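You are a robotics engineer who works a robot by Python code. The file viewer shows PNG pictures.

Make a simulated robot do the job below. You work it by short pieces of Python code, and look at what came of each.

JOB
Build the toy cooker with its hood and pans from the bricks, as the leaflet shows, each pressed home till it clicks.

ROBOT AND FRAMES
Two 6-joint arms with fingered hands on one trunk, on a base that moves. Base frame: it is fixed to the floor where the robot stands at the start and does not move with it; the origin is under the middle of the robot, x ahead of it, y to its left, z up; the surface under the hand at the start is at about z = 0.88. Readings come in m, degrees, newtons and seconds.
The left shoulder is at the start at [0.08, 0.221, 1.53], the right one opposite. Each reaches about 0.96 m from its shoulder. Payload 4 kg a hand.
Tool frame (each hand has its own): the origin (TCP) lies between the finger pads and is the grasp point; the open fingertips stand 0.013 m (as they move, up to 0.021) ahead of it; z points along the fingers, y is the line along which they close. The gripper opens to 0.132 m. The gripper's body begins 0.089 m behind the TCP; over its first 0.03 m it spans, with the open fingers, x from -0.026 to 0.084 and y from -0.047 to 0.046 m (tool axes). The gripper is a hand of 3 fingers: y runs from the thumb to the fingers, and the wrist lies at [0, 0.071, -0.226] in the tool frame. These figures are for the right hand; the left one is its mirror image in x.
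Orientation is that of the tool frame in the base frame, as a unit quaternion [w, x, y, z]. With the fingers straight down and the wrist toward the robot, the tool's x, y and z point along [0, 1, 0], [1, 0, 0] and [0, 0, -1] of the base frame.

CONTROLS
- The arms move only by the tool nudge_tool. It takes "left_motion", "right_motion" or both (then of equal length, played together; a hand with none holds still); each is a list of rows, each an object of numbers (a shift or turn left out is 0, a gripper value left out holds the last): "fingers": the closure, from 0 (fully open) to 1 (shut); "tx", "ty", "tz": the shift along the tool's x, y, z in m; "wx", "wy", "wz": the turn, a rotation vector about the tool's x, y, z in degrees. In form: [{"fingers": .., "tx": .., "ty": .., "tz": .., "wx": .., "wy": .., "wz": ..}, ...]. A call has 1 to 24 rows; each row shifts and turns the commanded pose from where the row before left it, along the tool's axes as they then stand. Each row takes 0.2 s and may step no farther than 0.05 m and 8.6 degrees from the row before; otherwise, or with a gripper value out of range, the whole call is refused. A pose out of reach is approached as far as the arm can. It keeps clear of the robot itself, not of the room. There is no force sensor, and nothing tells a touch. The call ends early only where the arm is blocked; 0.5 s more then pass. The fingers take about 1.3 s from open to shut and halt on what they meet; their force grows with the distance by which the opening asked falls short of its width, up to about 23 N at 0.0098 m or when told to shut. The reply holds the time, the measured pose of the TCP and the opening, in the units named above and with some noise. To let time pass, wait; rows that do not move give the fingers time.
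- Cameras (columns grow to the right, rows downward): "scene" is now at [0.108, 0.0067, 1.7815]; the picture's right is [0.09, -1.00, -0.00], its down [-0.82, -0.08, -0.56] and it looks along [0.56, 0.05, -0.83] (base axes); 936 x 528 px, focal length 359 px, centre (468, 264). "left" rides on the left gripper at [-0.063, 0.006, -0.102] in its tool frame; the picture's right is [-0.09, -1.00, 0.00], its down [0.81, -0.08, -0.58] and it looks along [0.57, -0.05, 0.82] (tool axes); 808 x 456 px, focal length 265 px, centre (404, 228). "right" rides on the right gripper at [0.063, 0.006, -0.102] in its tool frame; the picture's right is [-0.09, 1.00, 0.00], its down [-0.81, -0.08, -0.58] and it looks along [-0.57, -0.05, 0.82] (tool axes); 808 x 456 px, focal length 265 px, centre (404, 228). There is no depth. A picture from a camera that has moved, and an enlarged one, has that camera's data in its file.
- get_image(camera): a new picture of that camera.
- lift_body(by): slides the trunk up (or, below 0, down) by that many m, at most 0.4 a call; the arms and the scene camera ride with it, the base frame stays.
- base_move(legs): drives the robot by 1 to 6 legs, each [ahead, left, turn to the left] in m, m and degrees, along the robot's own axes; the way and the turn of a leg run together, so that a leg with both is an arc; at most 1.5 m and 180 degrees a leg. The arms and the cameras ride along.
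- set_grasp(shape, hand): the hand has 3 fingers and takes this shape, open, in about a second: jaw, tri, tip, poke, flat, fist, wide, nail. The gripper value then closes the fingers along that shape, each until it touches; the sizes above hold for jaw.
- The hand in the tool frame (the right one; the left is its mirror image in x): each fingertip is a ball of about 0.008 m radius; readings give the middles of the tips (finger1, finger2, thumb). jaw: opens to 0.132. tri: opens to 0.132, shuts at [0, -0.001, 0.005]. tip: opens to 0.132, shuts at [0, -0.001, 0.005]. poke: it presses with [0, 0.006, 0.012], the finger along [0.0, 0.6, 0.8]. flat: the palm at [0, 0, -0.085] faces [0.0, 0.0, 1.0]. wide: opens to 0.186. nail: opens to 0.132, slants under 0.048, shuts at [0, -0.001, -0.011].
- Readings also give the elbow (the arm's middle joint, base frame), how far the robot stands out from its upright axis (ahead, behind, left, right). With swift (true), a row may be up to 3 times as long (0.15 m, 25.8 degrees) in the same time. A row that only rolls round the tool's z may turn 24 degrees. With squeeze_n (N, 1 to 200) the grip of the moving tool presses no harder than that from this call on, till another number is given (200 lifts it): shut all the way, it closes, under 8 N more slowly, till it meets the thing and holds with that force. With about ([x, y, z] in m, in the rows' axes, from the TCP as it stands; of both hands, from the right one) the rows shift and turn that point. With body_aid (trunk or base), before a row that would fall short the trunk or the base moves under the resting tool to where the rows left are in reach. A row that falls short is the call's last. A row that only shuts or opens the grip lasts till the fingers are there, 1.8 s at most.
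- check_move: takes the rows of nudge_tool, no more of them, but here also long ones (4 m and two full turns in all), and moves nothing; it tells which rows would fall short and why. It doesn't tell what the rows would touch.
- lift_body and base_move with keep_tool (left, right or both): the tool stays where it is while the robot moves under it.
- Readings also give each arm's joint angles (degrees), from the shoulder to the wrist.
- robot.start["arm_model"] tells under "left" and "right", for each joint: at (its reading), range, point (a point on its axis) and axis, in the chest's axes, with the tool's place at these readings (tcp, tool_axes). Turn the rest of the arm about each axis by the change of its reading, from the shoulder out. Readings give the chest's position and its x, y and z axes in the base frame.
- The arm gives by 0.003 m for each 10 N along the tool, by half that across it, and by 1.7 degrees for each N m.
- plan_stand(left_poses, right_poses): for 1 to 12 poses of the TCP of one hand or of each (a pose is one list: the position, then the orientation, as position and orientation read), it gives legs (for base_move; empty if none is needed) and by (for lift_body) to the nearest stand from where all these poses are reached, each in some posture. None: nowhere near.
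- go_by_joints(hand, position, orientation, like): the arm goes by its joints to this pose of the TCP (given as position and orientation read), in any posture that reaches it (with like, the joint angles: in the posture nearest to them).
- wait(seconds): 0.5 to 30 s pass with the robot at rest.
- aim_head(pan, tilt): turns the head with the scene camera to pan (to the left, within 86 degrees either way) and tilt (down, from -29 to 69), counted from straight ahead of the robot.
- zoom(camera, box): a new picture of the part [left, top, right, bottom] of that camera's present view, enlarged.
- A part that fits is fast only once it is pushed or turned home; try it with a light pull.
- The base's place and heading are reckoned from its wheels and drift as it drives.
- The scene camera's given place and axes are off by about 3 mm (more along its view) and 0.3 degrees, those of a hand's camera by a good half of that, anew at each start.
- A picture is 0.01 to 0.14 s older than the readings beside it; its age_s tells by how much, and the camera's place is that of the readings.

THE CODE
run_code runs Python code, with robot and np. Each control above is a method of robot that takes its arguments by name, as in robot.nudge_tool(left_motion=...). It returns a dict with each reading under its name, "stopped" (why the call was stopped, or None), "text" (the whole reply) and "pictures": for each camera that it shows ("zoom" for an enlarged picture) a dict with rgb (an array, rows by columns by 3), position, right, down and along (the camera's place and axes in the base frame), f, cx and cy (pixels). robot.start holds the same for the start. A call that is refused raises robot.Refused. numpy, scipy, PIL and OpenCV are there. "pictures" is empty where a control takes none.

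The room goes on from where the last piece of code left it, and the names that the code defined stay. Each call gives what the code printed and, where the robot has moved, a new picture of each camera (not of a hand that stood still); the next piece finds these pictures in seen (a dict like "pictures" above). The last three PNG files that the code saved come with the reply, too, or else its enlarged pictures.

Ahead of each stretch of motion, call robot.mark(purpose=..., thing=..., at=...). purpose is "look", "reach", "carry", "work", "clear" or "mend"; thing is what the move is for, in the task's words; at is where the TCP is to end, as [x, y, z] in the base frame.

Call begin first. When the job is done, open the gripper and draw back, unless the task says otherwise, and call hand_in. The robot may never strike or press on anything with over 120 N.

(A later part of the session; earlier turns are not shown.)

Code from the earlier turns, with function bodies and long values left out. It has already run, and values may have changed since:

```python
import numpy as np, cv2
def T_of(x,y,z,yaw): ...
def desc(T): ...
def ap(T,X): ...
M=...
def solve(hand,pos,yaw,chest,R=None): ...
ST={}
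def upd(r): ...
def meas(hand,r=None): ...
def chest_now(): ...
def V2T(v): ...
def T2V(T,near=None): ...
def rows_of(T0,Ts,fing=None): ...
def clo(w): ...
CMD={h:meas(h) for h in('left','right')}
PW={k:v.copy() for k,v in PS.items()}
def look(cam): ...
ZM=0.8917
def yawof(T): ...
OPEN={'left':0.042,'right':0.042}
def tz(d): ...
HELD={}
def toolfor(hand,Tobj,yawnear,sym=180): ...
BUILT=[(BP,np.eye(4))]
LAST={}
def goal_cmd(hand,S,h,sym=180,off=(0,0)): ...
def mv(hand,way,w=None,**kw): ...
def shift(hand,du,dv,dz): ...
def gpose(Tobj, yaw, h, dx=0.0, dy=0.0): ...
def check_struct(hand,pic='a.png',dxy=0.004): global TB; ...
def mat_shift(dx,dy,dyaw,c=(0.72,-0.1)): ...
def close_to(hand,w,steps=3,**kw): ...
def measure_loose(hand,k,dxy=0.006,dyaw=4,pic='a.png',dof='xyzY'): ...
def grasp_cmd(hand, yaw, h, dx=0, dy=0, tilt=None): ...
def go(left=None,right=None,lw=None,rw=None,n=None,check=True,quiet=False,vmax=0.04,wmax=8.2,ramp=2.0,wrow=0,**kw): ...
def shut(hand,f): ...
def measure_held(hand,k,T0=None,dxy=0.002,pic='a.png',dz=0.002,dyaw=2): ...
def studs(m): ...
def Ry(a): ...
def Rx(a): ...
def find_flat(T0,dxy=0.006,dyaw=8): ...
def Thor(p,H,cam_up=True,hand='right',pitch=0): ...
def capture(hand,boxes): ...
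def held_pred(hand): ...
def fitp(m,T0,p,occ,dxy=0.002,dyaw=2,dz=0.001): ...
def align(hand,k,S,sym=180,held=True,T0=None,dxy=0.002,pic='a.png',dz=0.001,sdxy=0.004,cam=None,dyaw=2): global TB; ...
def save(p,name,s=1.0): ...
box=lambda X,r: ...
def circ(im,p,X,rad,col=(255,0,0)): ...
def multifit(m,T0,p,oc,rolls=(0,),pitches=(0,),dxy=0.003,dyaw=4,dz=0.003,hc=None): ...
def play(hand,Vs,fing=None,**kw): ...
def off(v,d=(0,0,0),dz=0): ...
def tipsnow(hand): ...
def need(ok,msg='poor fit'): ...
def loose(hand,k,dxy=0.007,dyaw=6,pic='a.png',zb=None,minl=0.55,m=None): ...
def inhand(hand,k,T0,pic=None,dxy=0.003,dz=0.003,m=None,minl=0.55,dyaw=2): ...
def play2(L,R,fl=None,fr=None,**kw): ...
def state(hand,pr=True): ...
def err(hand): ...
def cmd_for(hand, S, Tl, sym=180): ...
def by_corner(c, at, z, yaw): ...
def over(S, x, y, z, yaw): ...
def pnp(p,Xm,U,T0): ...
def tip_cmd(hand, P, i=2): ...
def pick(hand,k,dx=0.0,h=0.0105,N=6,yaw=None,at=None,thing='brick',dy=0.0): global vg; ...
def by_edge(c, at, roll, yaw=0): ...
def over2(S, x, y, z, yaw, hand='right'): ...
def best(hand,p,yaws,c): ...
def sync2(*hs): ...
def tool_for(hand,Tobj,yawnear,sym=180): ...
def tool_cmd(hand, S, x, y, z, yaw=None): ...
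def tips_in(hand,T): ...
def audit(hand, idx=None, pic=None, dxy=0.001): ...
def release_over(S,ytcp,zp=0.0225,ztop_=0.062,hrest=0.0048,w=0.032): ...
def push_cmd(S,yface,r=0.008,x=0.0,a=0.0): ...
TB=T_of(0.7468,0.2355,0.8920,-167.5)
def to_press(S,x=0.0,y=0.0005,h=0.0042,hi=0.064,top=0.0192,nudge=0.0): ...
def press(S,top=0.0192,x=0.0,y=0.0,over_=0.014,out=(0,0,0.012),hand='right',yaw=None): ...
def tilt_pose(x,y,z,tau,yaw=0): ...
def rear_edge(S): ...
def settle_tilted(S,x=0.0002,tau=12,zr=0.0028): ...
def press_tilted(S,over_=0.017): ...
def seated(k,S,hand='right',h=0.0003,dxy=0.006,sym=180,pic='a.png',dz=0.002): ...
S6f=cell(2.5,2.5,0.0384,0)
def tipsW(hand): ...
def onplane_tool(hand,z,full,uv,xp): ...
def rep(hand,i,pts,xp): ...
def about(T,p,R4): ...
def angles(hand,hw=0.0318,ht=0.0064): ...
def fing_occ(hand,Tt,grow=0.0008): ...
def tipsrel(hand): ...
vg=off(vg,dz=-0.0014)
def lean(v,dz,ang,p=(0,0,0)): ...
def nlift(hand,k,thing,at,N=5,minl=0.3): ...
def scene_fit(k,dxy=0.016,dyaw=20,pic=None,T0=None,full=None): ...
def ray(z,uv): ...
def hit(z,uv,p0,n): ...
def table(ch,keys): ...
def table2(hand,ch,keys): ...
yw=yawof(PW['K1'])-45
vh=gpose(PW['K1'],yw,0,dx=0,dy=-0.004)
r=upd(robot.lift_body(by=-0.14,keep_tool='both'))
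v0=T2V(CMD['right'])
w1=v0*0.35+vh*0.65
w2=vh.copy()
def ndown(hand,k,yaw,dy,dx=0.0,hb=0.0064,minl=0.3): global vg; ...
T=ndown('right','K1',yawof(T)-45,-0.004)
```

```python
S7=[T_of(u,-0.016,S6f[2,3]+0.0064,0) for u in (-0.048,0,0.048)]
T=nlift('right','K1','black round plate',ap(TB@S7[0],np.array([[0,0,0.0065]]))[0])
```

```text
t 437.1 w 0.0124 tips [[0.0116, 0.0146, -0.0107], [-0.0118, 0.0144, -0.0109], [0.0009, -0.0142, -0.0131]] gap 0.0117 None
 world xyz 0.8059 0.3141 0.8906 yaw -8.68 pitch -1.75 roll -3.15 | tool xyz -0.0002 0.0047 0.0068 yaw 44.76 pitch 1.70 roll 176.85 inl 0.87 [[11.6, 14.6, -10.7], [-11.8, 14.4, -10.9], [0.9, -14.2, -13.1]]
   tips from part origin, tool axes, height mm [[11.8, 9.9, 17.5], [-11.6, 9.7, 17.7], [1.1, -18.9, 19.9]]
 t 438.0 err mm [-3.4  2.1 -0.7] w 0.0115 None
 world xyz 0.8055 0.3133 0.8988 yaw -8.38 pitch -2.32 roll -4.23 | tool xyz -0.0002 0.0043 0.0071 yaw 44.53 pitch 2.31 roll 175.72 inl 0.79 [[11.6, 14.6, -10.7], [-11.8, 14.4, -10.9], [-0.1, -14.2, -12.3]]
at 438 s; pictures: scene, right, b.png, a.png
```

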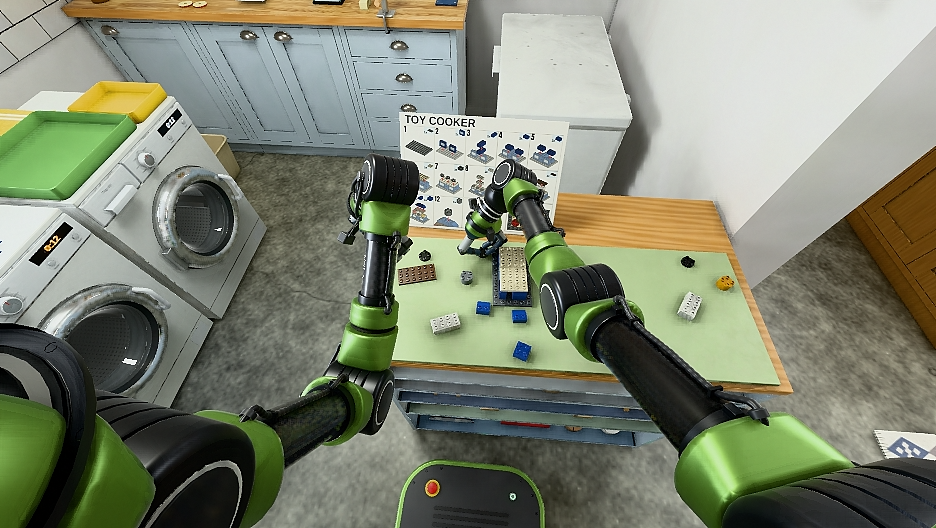

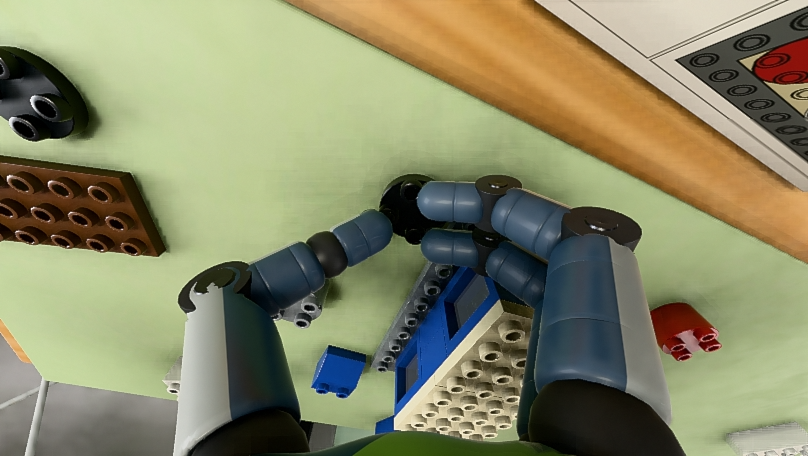

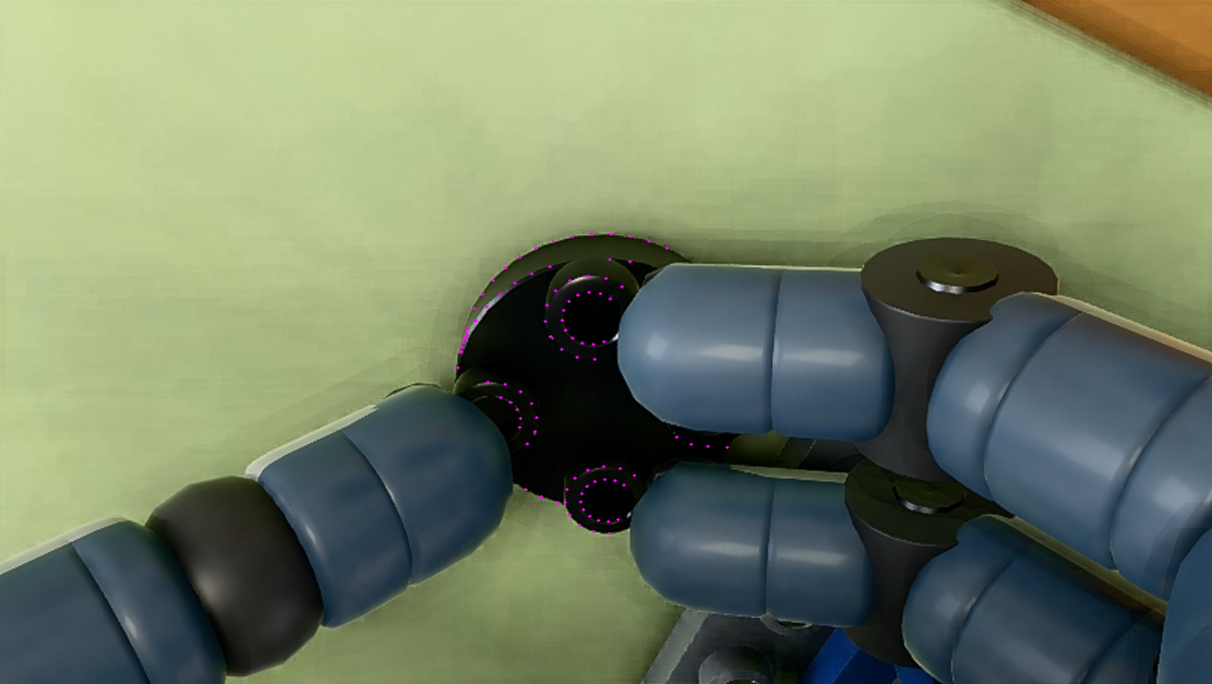

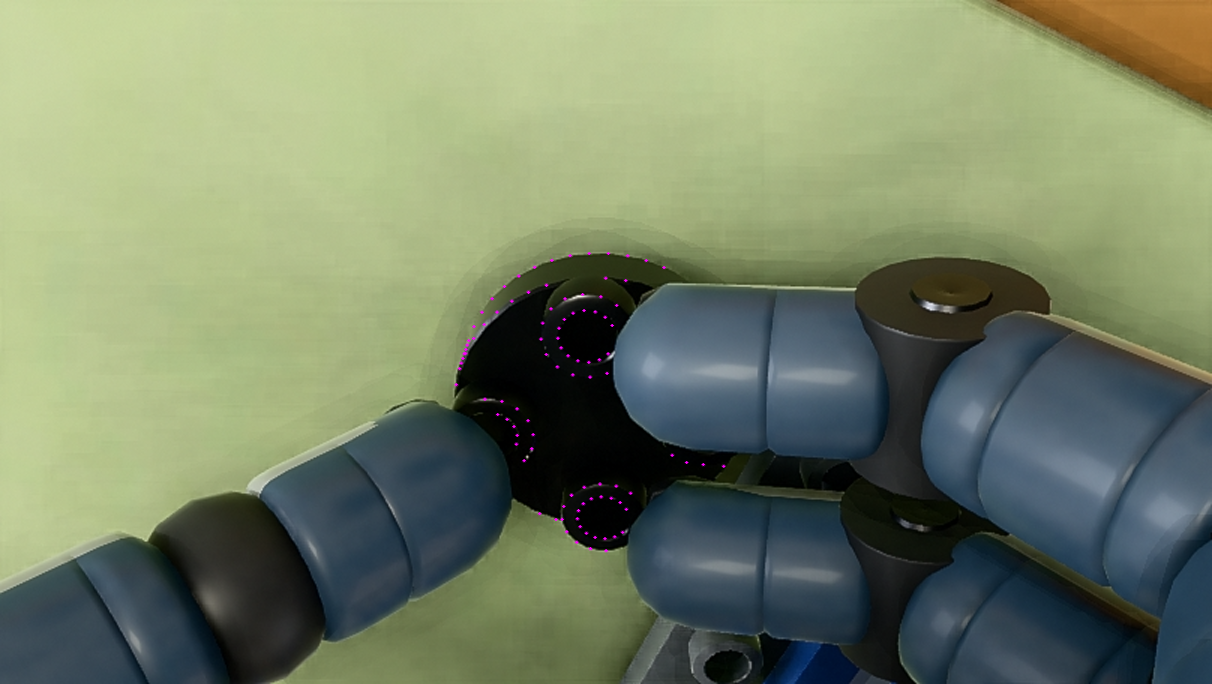

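```python
vh=toolfor('right',TB@S7[0]@tz(0.012),-125,sym=90);print(vh)
v0=T2V(CMD['right'])
w1=v0.copy();w1[2]=0.945;w2=v0*0.85+vh*0.15;w2[2]=0.97;w3=v0*0.3+vh*0.7;w3[2]=0.974
mv('right',[w1,w2,w3,vh])
align('right','K1',S7[0],sym=90,dxy=0.002,sdxy=0.004);err('right')
```

```text
[   0.79283986    0.25647555    0.96153694 -125.3507716     2.89894185   -3.61176962]
 t 441.5 right 11 rows; meas [   0.7896    0.2579    0.9632 -125.3102    3.0932   -3.5108] err mm [-3.2  1.4  1.7] w 0.0124 chest z 1.4209
 in-hand change [ 0.33  0.01  0.1   1.94  1.16 -0.09]
 struct xyz 0.7465 0.2300 0.8916 yaw -169.75 pitch -0.13 roll -0.09 inl 0.68 n 2725 | part inl 0.79 n 94
 part vs slot: mm [ 3.54  0.05 12.21] deg [-1.2   1.79 -0.24] | tool [   0.7897    0.2568    0.9614 -125.298     3.1009   -3.5021]
   settled err mm [-3.1  0.4 -0.1]
at 442 s; pictures: scene, right, a.png
```

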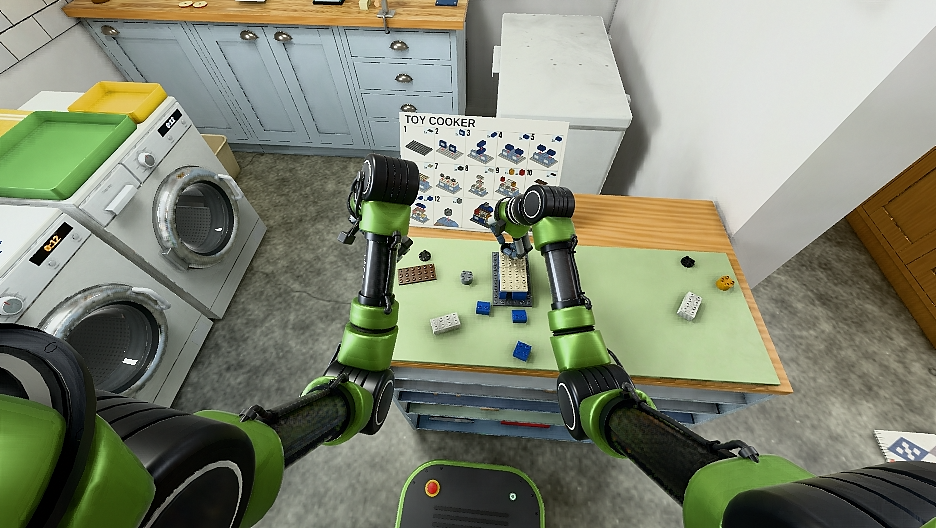

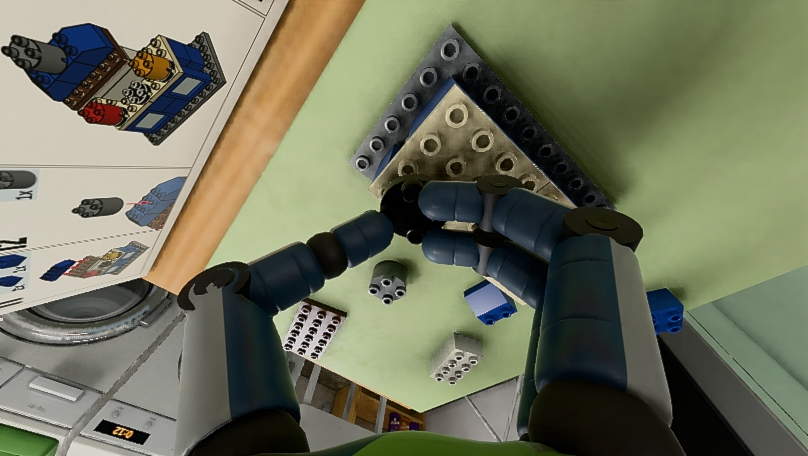

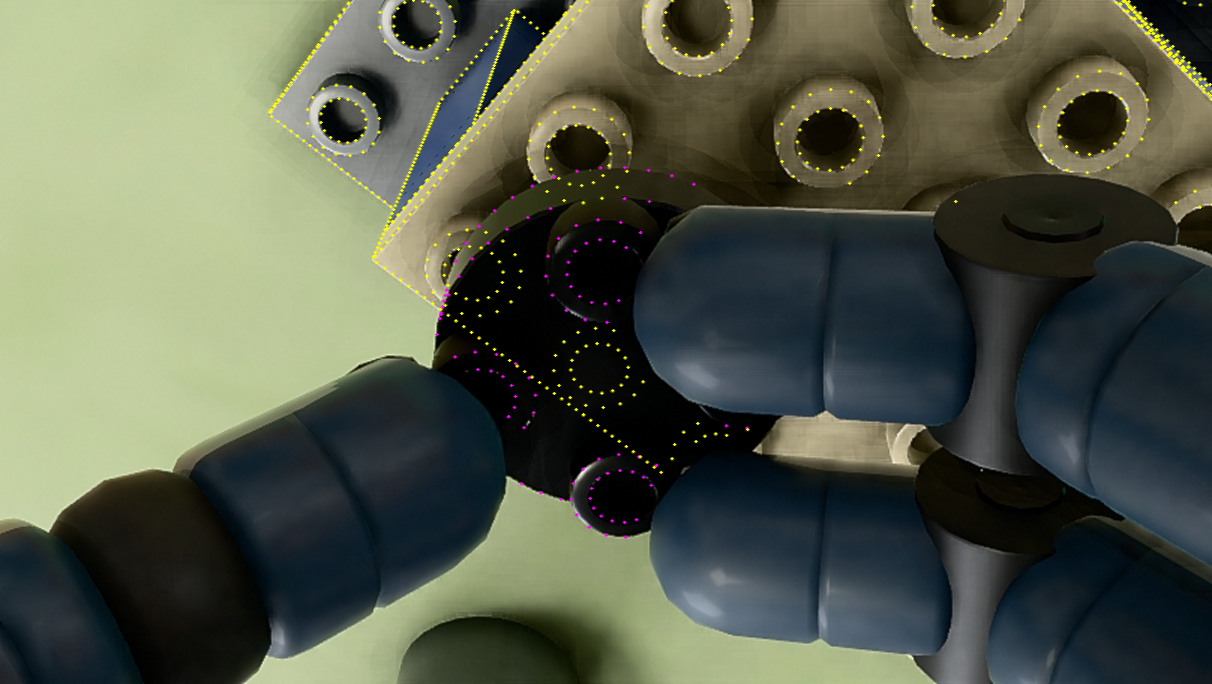

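```python
g=goal_cmd('right',S7[0],0.0058,sym=90,off=(0.0004,0))
play('right',[off(g,dz=0.004),off(g,dz=0.001),g])
align('right','K1',S7[0],sym=90,dxy=0.001,sdxy=0.002);err('right')
```

```text
t 442.4 err mm [-2.7  0.3  0.3] w 0.0124 None
 in-hand change [ 0.12  0.05  0.14 -0.03 -0.15  0.15]
 struct xyz 0.7470 0.2306 0.8928 yaw -169.85 pitch -0.00 roll -0.21 inl 0.80 n 2512 | part inl 0.80 n 94
 part vs slot: mm [-0.05  0.41  6.17] deg [ 0.26 -0.09  0.42] | tool [   0.7938    0.2579    0.9564 -124.872     1.6457   -2.0031]
   settled err mm [-2.3  0.6  1.5]
at 442 s; pictures: scene, right, a.png
```

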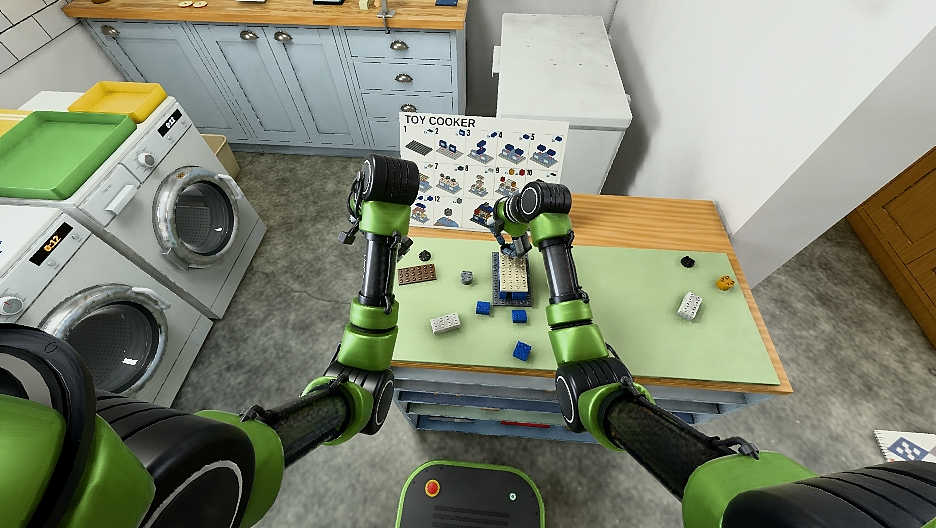

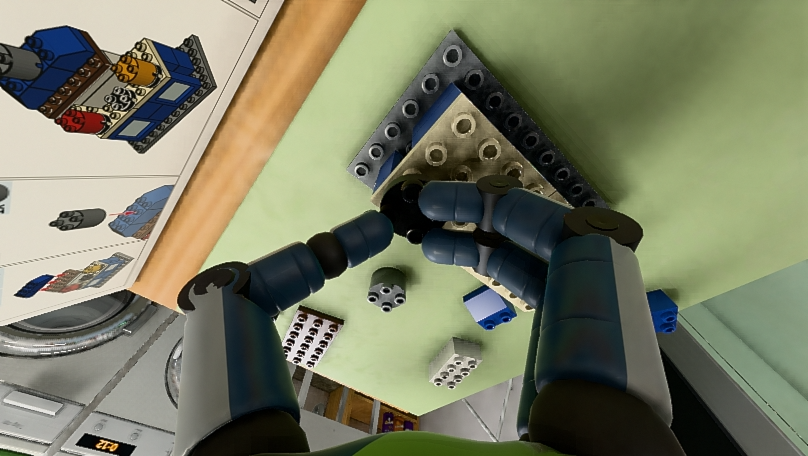

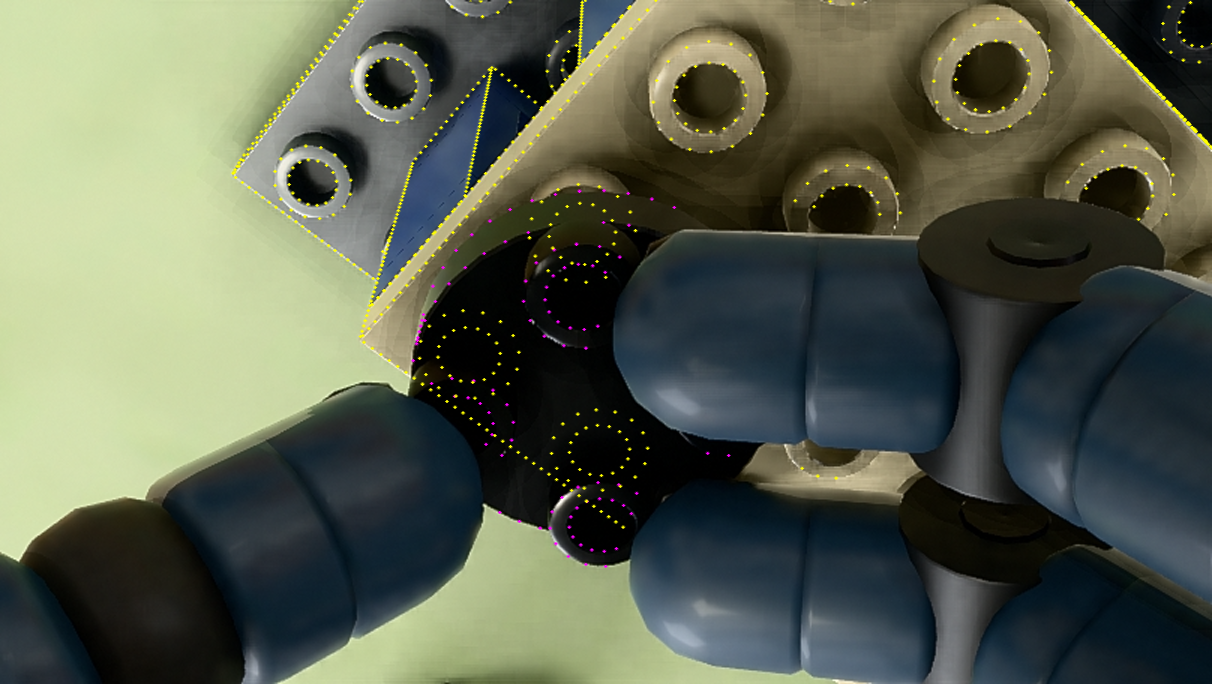

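```python
robot.mark(purpose='work',thing='black round plate',at=[0.794,0.258,0.950])
g=goal_cmd('right',S7[0],0.0040,sym=90)
play('right',[g,off(g,dz=-0.0015),off(g,dz=-0.003)])
align('right','K1',S7[0],sym=90,dxy=0.001,sdxy=0.002,dz=0.002);err('right');tipsrel('right')
```

```text
t 443.3 err mm [-3.   1.2  3.1] w 0.0125 None
 in-hand change [-0.15 -0.01 -0.18  0.22  0.39 -0.01]
 struct xyz 0.7475 0.2321 0.8910 yaw -170.14 pitch -0.06 roll -0.05 inl 0.76 n 1971 | part inl 0.74 n 94
 part vs slot: mm [ 0.42 -0.91  2.03] deg [-0.18  0.12  0.18] | tool [   0.7939    0.2604    0.9505 -125.4003    1.5112   -1.9821]
   settled err mm [-2.1  2.7  0.8]
   tips from part origin, tool axes, height mm [[11.6, 10.1, 17.7], [-11.8, 9.9, 17.9], [-0.4, -19.0, 19.8]]
at 443 s; pictures: scene, right, a.png
```

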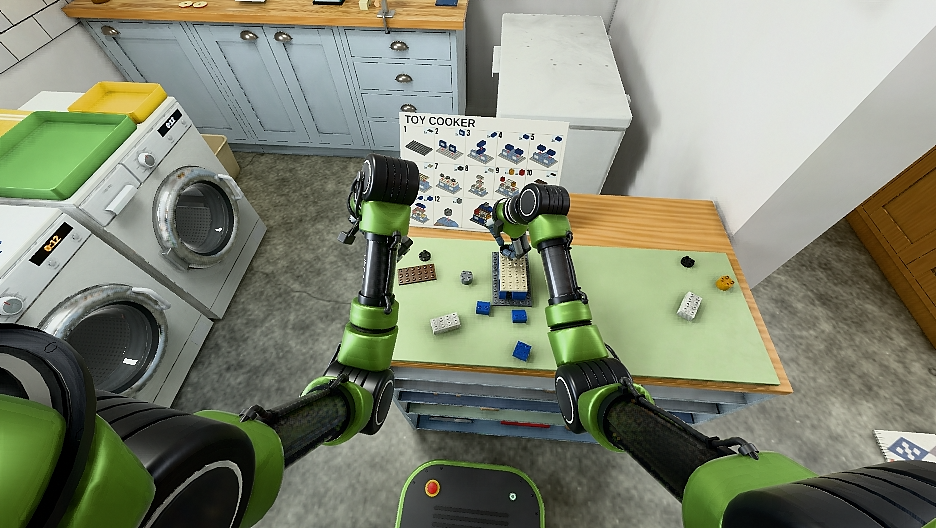

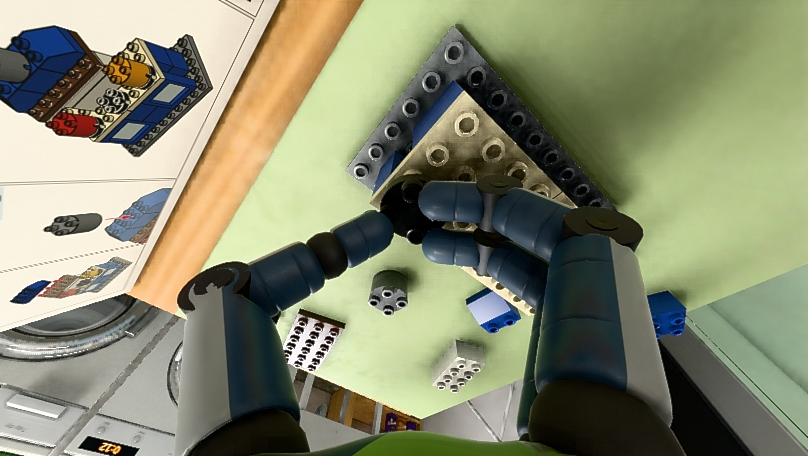

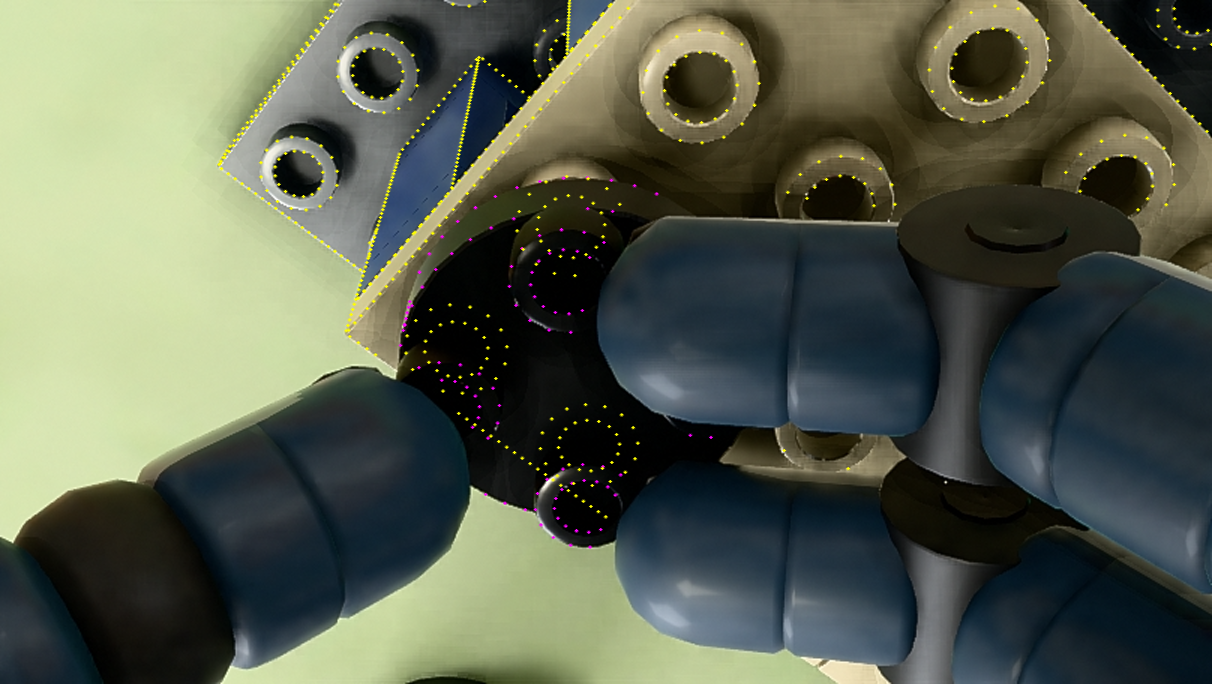

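```python
play('right',[lean(g,-0.007,-1.0),lean(g,-0.012,-2.2),lean(g,-0.016,-3.2),lean(g,-0.016,-3.2)])
align('right','K1',S7[0],sym=90,dxy=0.002,sdxy=0.003,dz=0.003);err('right');tipsrel('right')
```

```text
t 444.3 err mm [-1.4  1.8 11.2] w 0.0144 None
 in-hand change [ 0.61 -0.63  1.44  0.44  1.55  0.26]
 struct xyz 0.7476 0.2316 0.8922 yaw -170.03 pitch -0.10 roll -0.01 inl 0.78 n 1914 | part inl 0.77 n 75
 part vs slot: mm [ 0.4  -0.67 -1.08] deg [ 0.09 -1.12  0.45] | tool [   0.7946    0.2607    0.947  -125.2435   -0.6171   -0.608 ]
   settled err mm [-1.4  3.  10.2]
   tips from part origin, tool axes, height mm [[12.5, 9.6, 16.2], [-12.0, 9.5, 16.4], [-0.2, -18.4, 19.6]]
at 444 s; pictures: scene, right, a.png
```

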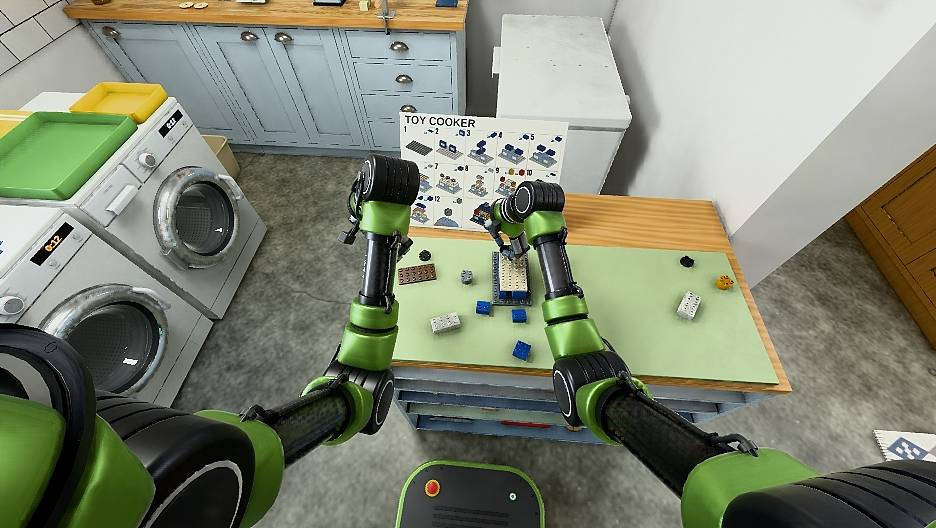

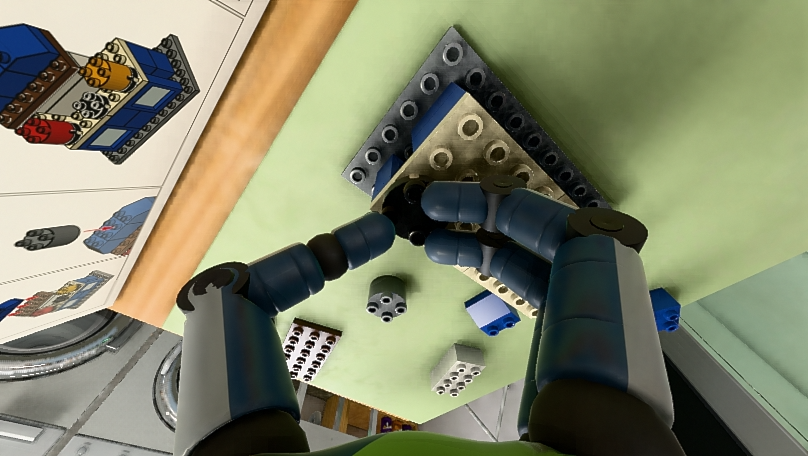

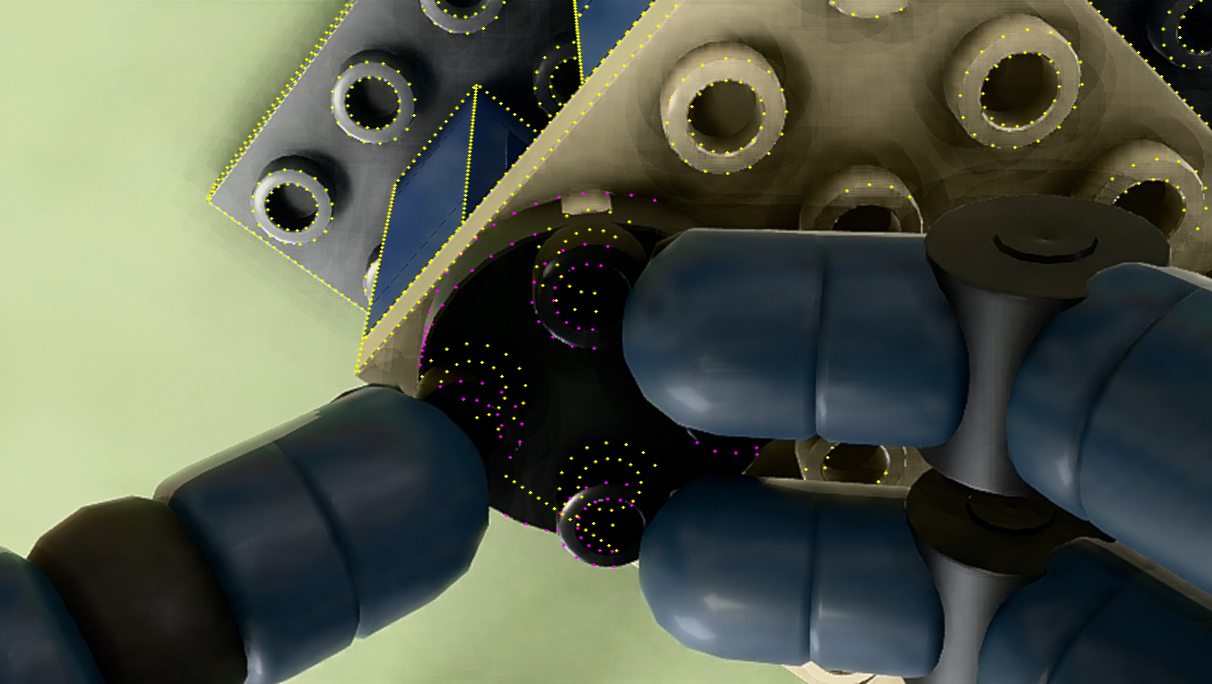

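```python
robot.mark(purpose='clear',thing='black round plate',at=[0.794,0.258,0.972])
play('right',[lean(g,-0.009,-2.4),lean(g,-0.0055,-2.2),lean(g,-0.003,-2.2),lean(g,0.004,-2.2),lean(g,0.018,-2.2)],fing=[None,clo(0.019),None,None,None]);OPEN['right']=0.019
seated('K1',S7[0],sym=90);err('right');print(ST['right_grip_width'])
```

```text
t 445.8 err mm [-0.2 -0.5  0.5] w 0.0192 None
 struct xyz 0.7479 0.2317 0.8924 yaw -170.09 pitch -0.24 roll -0.01 inl 0.69 n 1244
 struct xyz 0.7480 0.2316 0.8925 yaw -170.05 pitch -0.21 roll 0.01 inl 0.79 n 2124 | part inl 0.81 n 141
 part vs slot: mm [ 0.08 -0.21 -0.35] deg [ 0.03 -0.16 -0.17] | tool [   0.7953    0.2586    0.971  -125.6982   -0.108    -0.7688]
   settled err mm [-0.7  1.   0.3]
0.0192
at 446 s; pictures: scene, right, a.png
```

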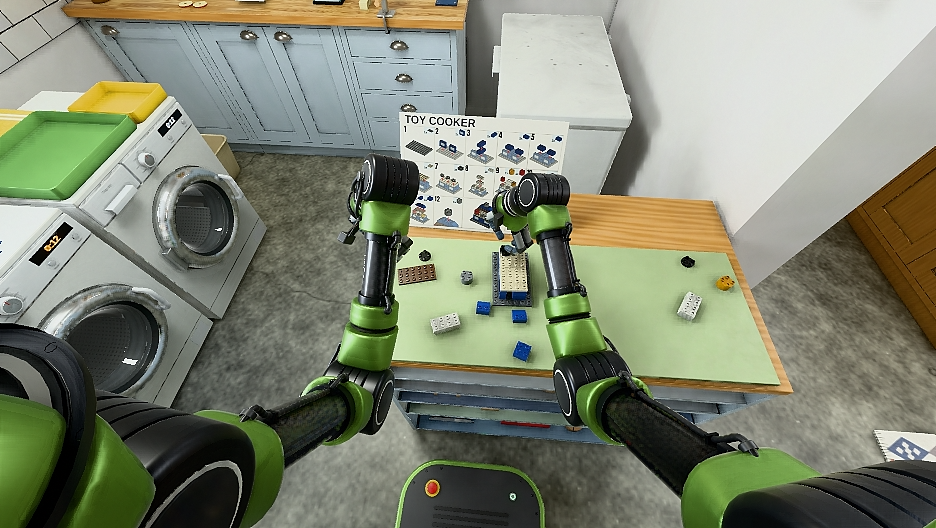

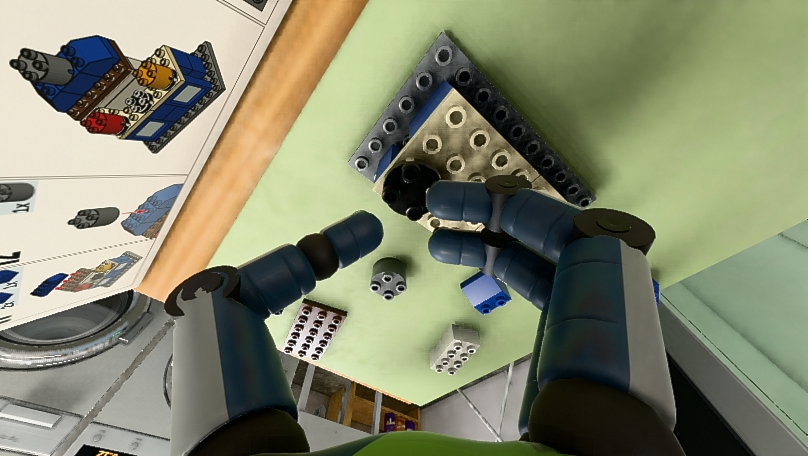

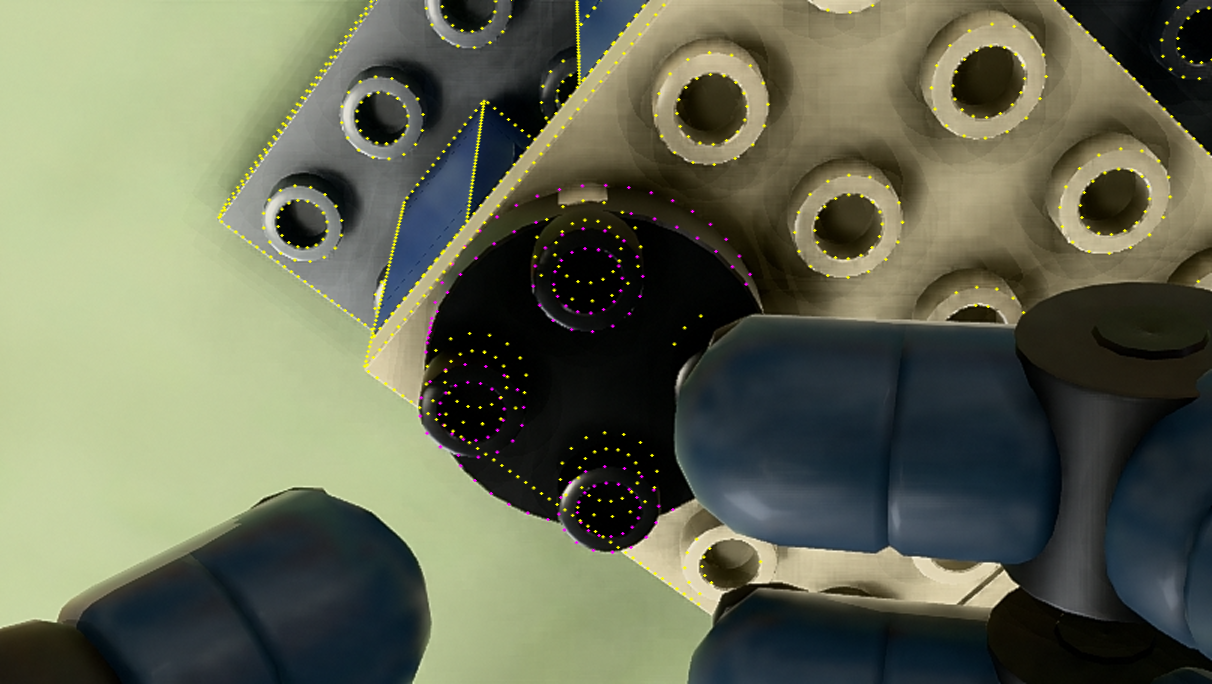

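```python
BUILT.append((M['K'],S7[0]))
full=look('scene');scene_fit('K2',dxy=0.008,dyaw=8,full=full);scene_fit('K3',dxy=0.008,dyaw=8,full=full)
for k in ('K2','K3'): PW[k][1,3]+=0.002
vr=gpose(PW['K3'],yawof(PW['K3'])-135,0,dy=-0.004);vr[2]=ZM+0.022
vl=gpose(PW['K2'],yawof(PW['K2'])-45,0,dy=-0.004);vl[2]=ZM+0.022
print(solve('right',vr[:3],vr[3],chest_now()),solve('left',vl[:3],vl[3],chest_now()))
r0=T2V(CMD['right']);l0=T2V(CMD['left'])
r1=r0*0.75+vr*0.25;r1[2]=0.975;r2=r0*0.1+vr*0.9;r2[2]=0.94
l1=l0*0.15+vl*0.85;l1[2]=0.96
robot.mark(purpose='reach',thing='black round plates',at=[float(vl[0]),float(vl[1]),0.8985])
go(left=[l1,vl],right=[r1,r2,vr],lw=0.018,squeeze_n=200)
TL=loose('left','K2',dxy=0.007,dyaw=8,minl=0.3);err('left');print(ST['left_fingertips'],ST['left_grip_width'])
```

```text
K2 xyz 0.7682 0.4618 0.8917 yaw -31.31 pitch 0.00 roll 0.00 inl 0.57
K3 xyz 0.8893 -0.2178 0.8917 yaw -37.69 pitch 0.00 roll 0.00 inl 0.62
(array([ 28.61966446,  41.11665376,  50.90344832,  21.75661685, -58.00617323, 144.61760846]), np.float64(25.13241382572506)) (array([ -11.22295073,   34.08243016,   63.19841421,  -39.7007485 , -107.53288561,  -80.57276816]), np.float64(7.467114386675519))
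 t 449.9 left 14 rows; meas [  0.7682   0.4652   0.9136 -76.5602   0.2008   0.2545] err mm [ 1.  -2.5 -0.1] w 0.0177 chest z 1.4205
 t 449.9 right 14 rows; meas [   0.8904   -0.2154    0.9115 -172.6198    0.0104   -0.1618] err mm [-2.8 -0.1 -2.2] w 0.0192 chest z 1.4205
  K2 xyz 0.7716 0.4643 0.8923 yaw -31.60 pitch 0.00 roll 0.00 | tool xyz 0.0021 0.0007 0.0224 yaw 45.00 pitch 0.26 roll 179.76 inl 0.69
   settled err mm [ 2.2 -3.4  1. ]
[[-0.0118, 0.0169, -0.011], [0.0114, 0.0162, -0.0107], [0.0002, -0.0187, -0.0121]] 0.0177
at 450 s; pictures: scene, right, left, a.png
```

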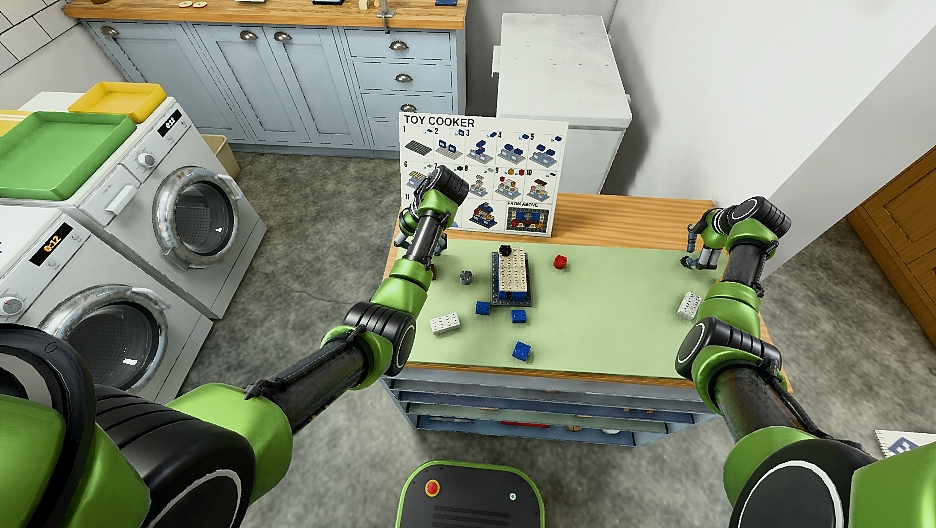

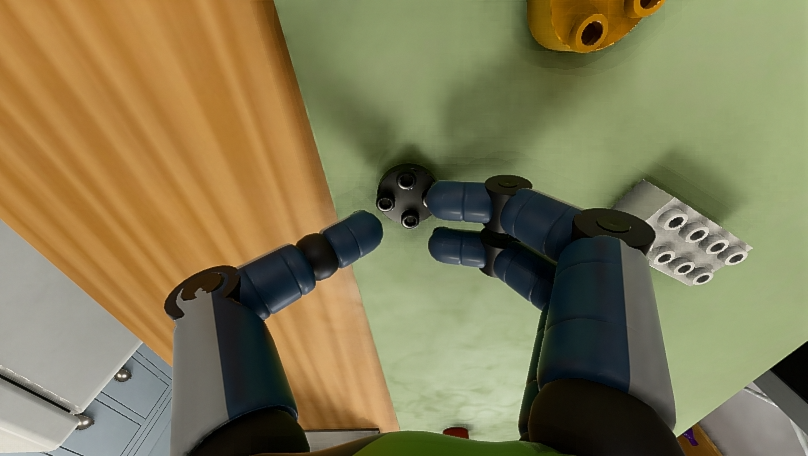

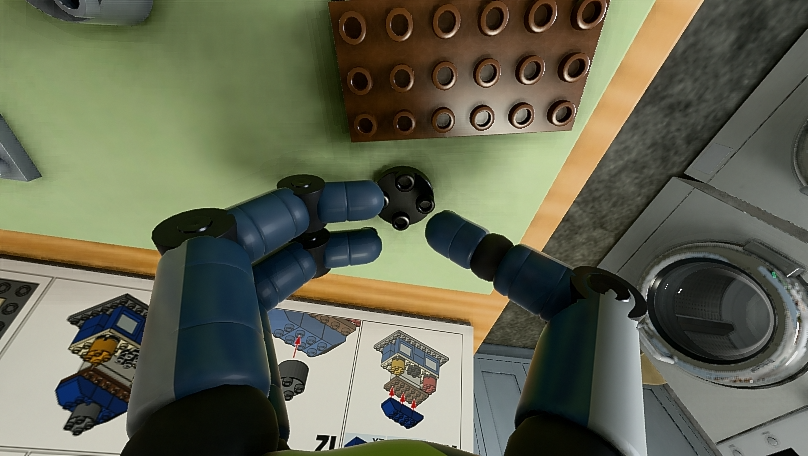

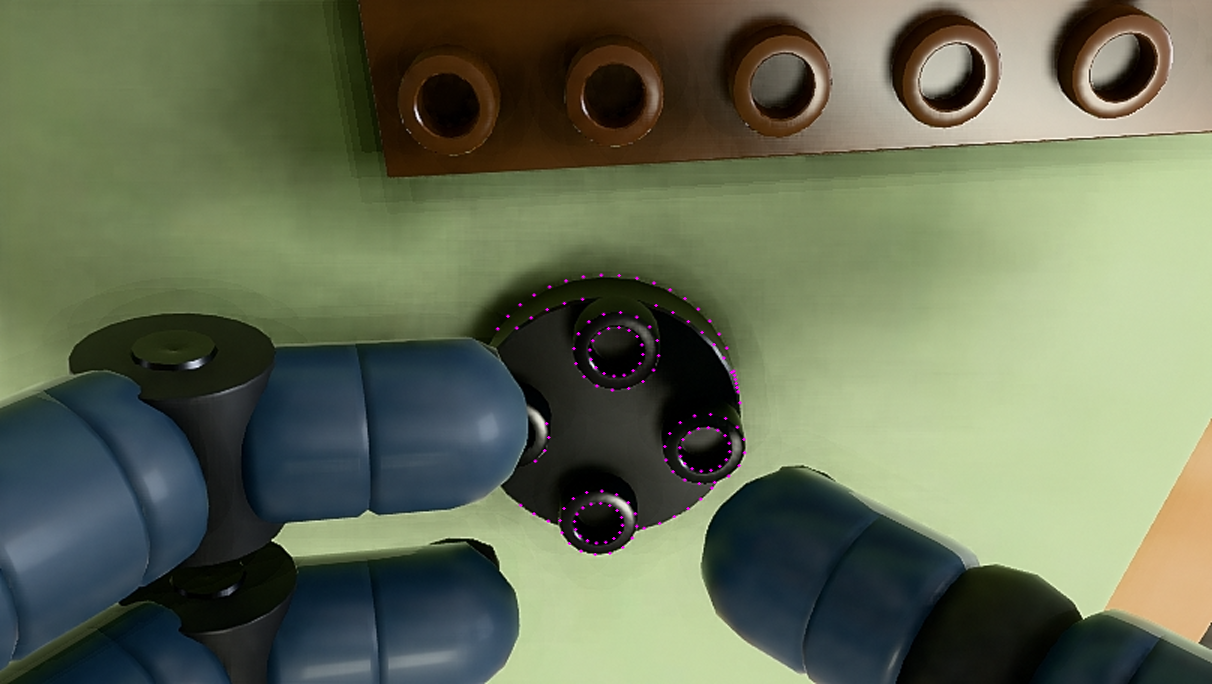

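```python
def playb(VV,fing=None,**kw):
    arg={};TT={}
    for h,Vs in VV.items():
        TT[h]=[V2T(v) for v in Vs];arg[h+'_motion']=rows_of(CMD[h],TT[h],None if fing is None else fing.get(h))
    r=upd(robot.nudge_tool(**arg,**kw))
    for h in VV: CMD[h]=TT[h][-1];print(' t',r['clock'],h,'err mm',((meas(h)-CMD[h])[:3,3]*1000).round(1),'w',r[h+'_grip_width'],r['stopped'])
    return r
VG={};TP={}
TP['left']=TL;VG['left']=grasp_cmd('left',yawof(TL)-45,0.0016,dy=-0.0042)
TP['right']=loose('right','K3',dxy=0.007,dyaw=8,minl=0.3,pic='b.png');VG['right']=grasp_cmd('right',yawof(TP['right'])-135,0.0016,dy=-0.0042)
playb({h:[off(VG[h],dz=0.007),off(VG[h],dz=0.002),VG[h]] for h in VG})
KK={'left':'K2','right':'K3'};EE={}
for h,pic in (('left','a.png'),('right','b.png')):
    TP[h]=inhand(h,KK[h],TP[h],pic=pic,dxy=0.003,dz=0.002,minl=0.3);H=HELD[h];EE[h]=np.array([H[0,3],H[1,3]-0.0042,H[2,3]-0.0067]);print(h,(EE[h]*1000).round(1));tipsrel(h)
```

```text
K3 xyz 0.8889 -0.2150 0.8919 yaw -37.78 pitch 0.00 roll 0.00 | tool xyz -0.0000 0.0017 0.0202 yaw -44.92 pitch -0.13 roll 179.93 inl 0.67
 t 451.1 left err mm [ 0.6 -2.4  0.2] w 0.0177 None
 t 451.1 right err mm [-0.2  1.4 -3.1] w 0.0192 None
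 world xyz 0.7717 0.4648 0.8904 yaw -31.65 pitch -0.45 roll 0.89 | tool xyz 0.0011 0.0049 0.0074 yaw 45.02 pitch 0.51 roll -178.82 inl 0.69 [[-11.8, 16.9, -11.0], [11.4, 16.2, -10.7], [0.2, -18.7, -12.1]]
left [1.1 0.7 0.7]
   tips from part origin, tool axes, height mm [[-12.9, 12.0, 18.4], [10.3, 11.3, 18.1], [-0.9, -23.6, 19.5]]
 world xyz 0.8894 -0.2152 0.8904 yaw -37.25 pitch 1.73 roll -0.36 | tool xyz 0.0006 0.0062 0.0077 yaw -45.49 pitch -1.29 roll 179.80 inl 0.68 [[11.5, 16.8, -10.9], [-11.7, 16.8, -10.6], [0.2, -17.8, -11.9]]
right [0.6 2.  1. ]
   tips from part origin, tool axes, height mm [[10.9, 10.6, 18.6], [-12.3, 10.6, 18.3], [-0.4, -24.0, 19.6]]
at 451 s; pictures: scene, right, left, a.png, b.png
```

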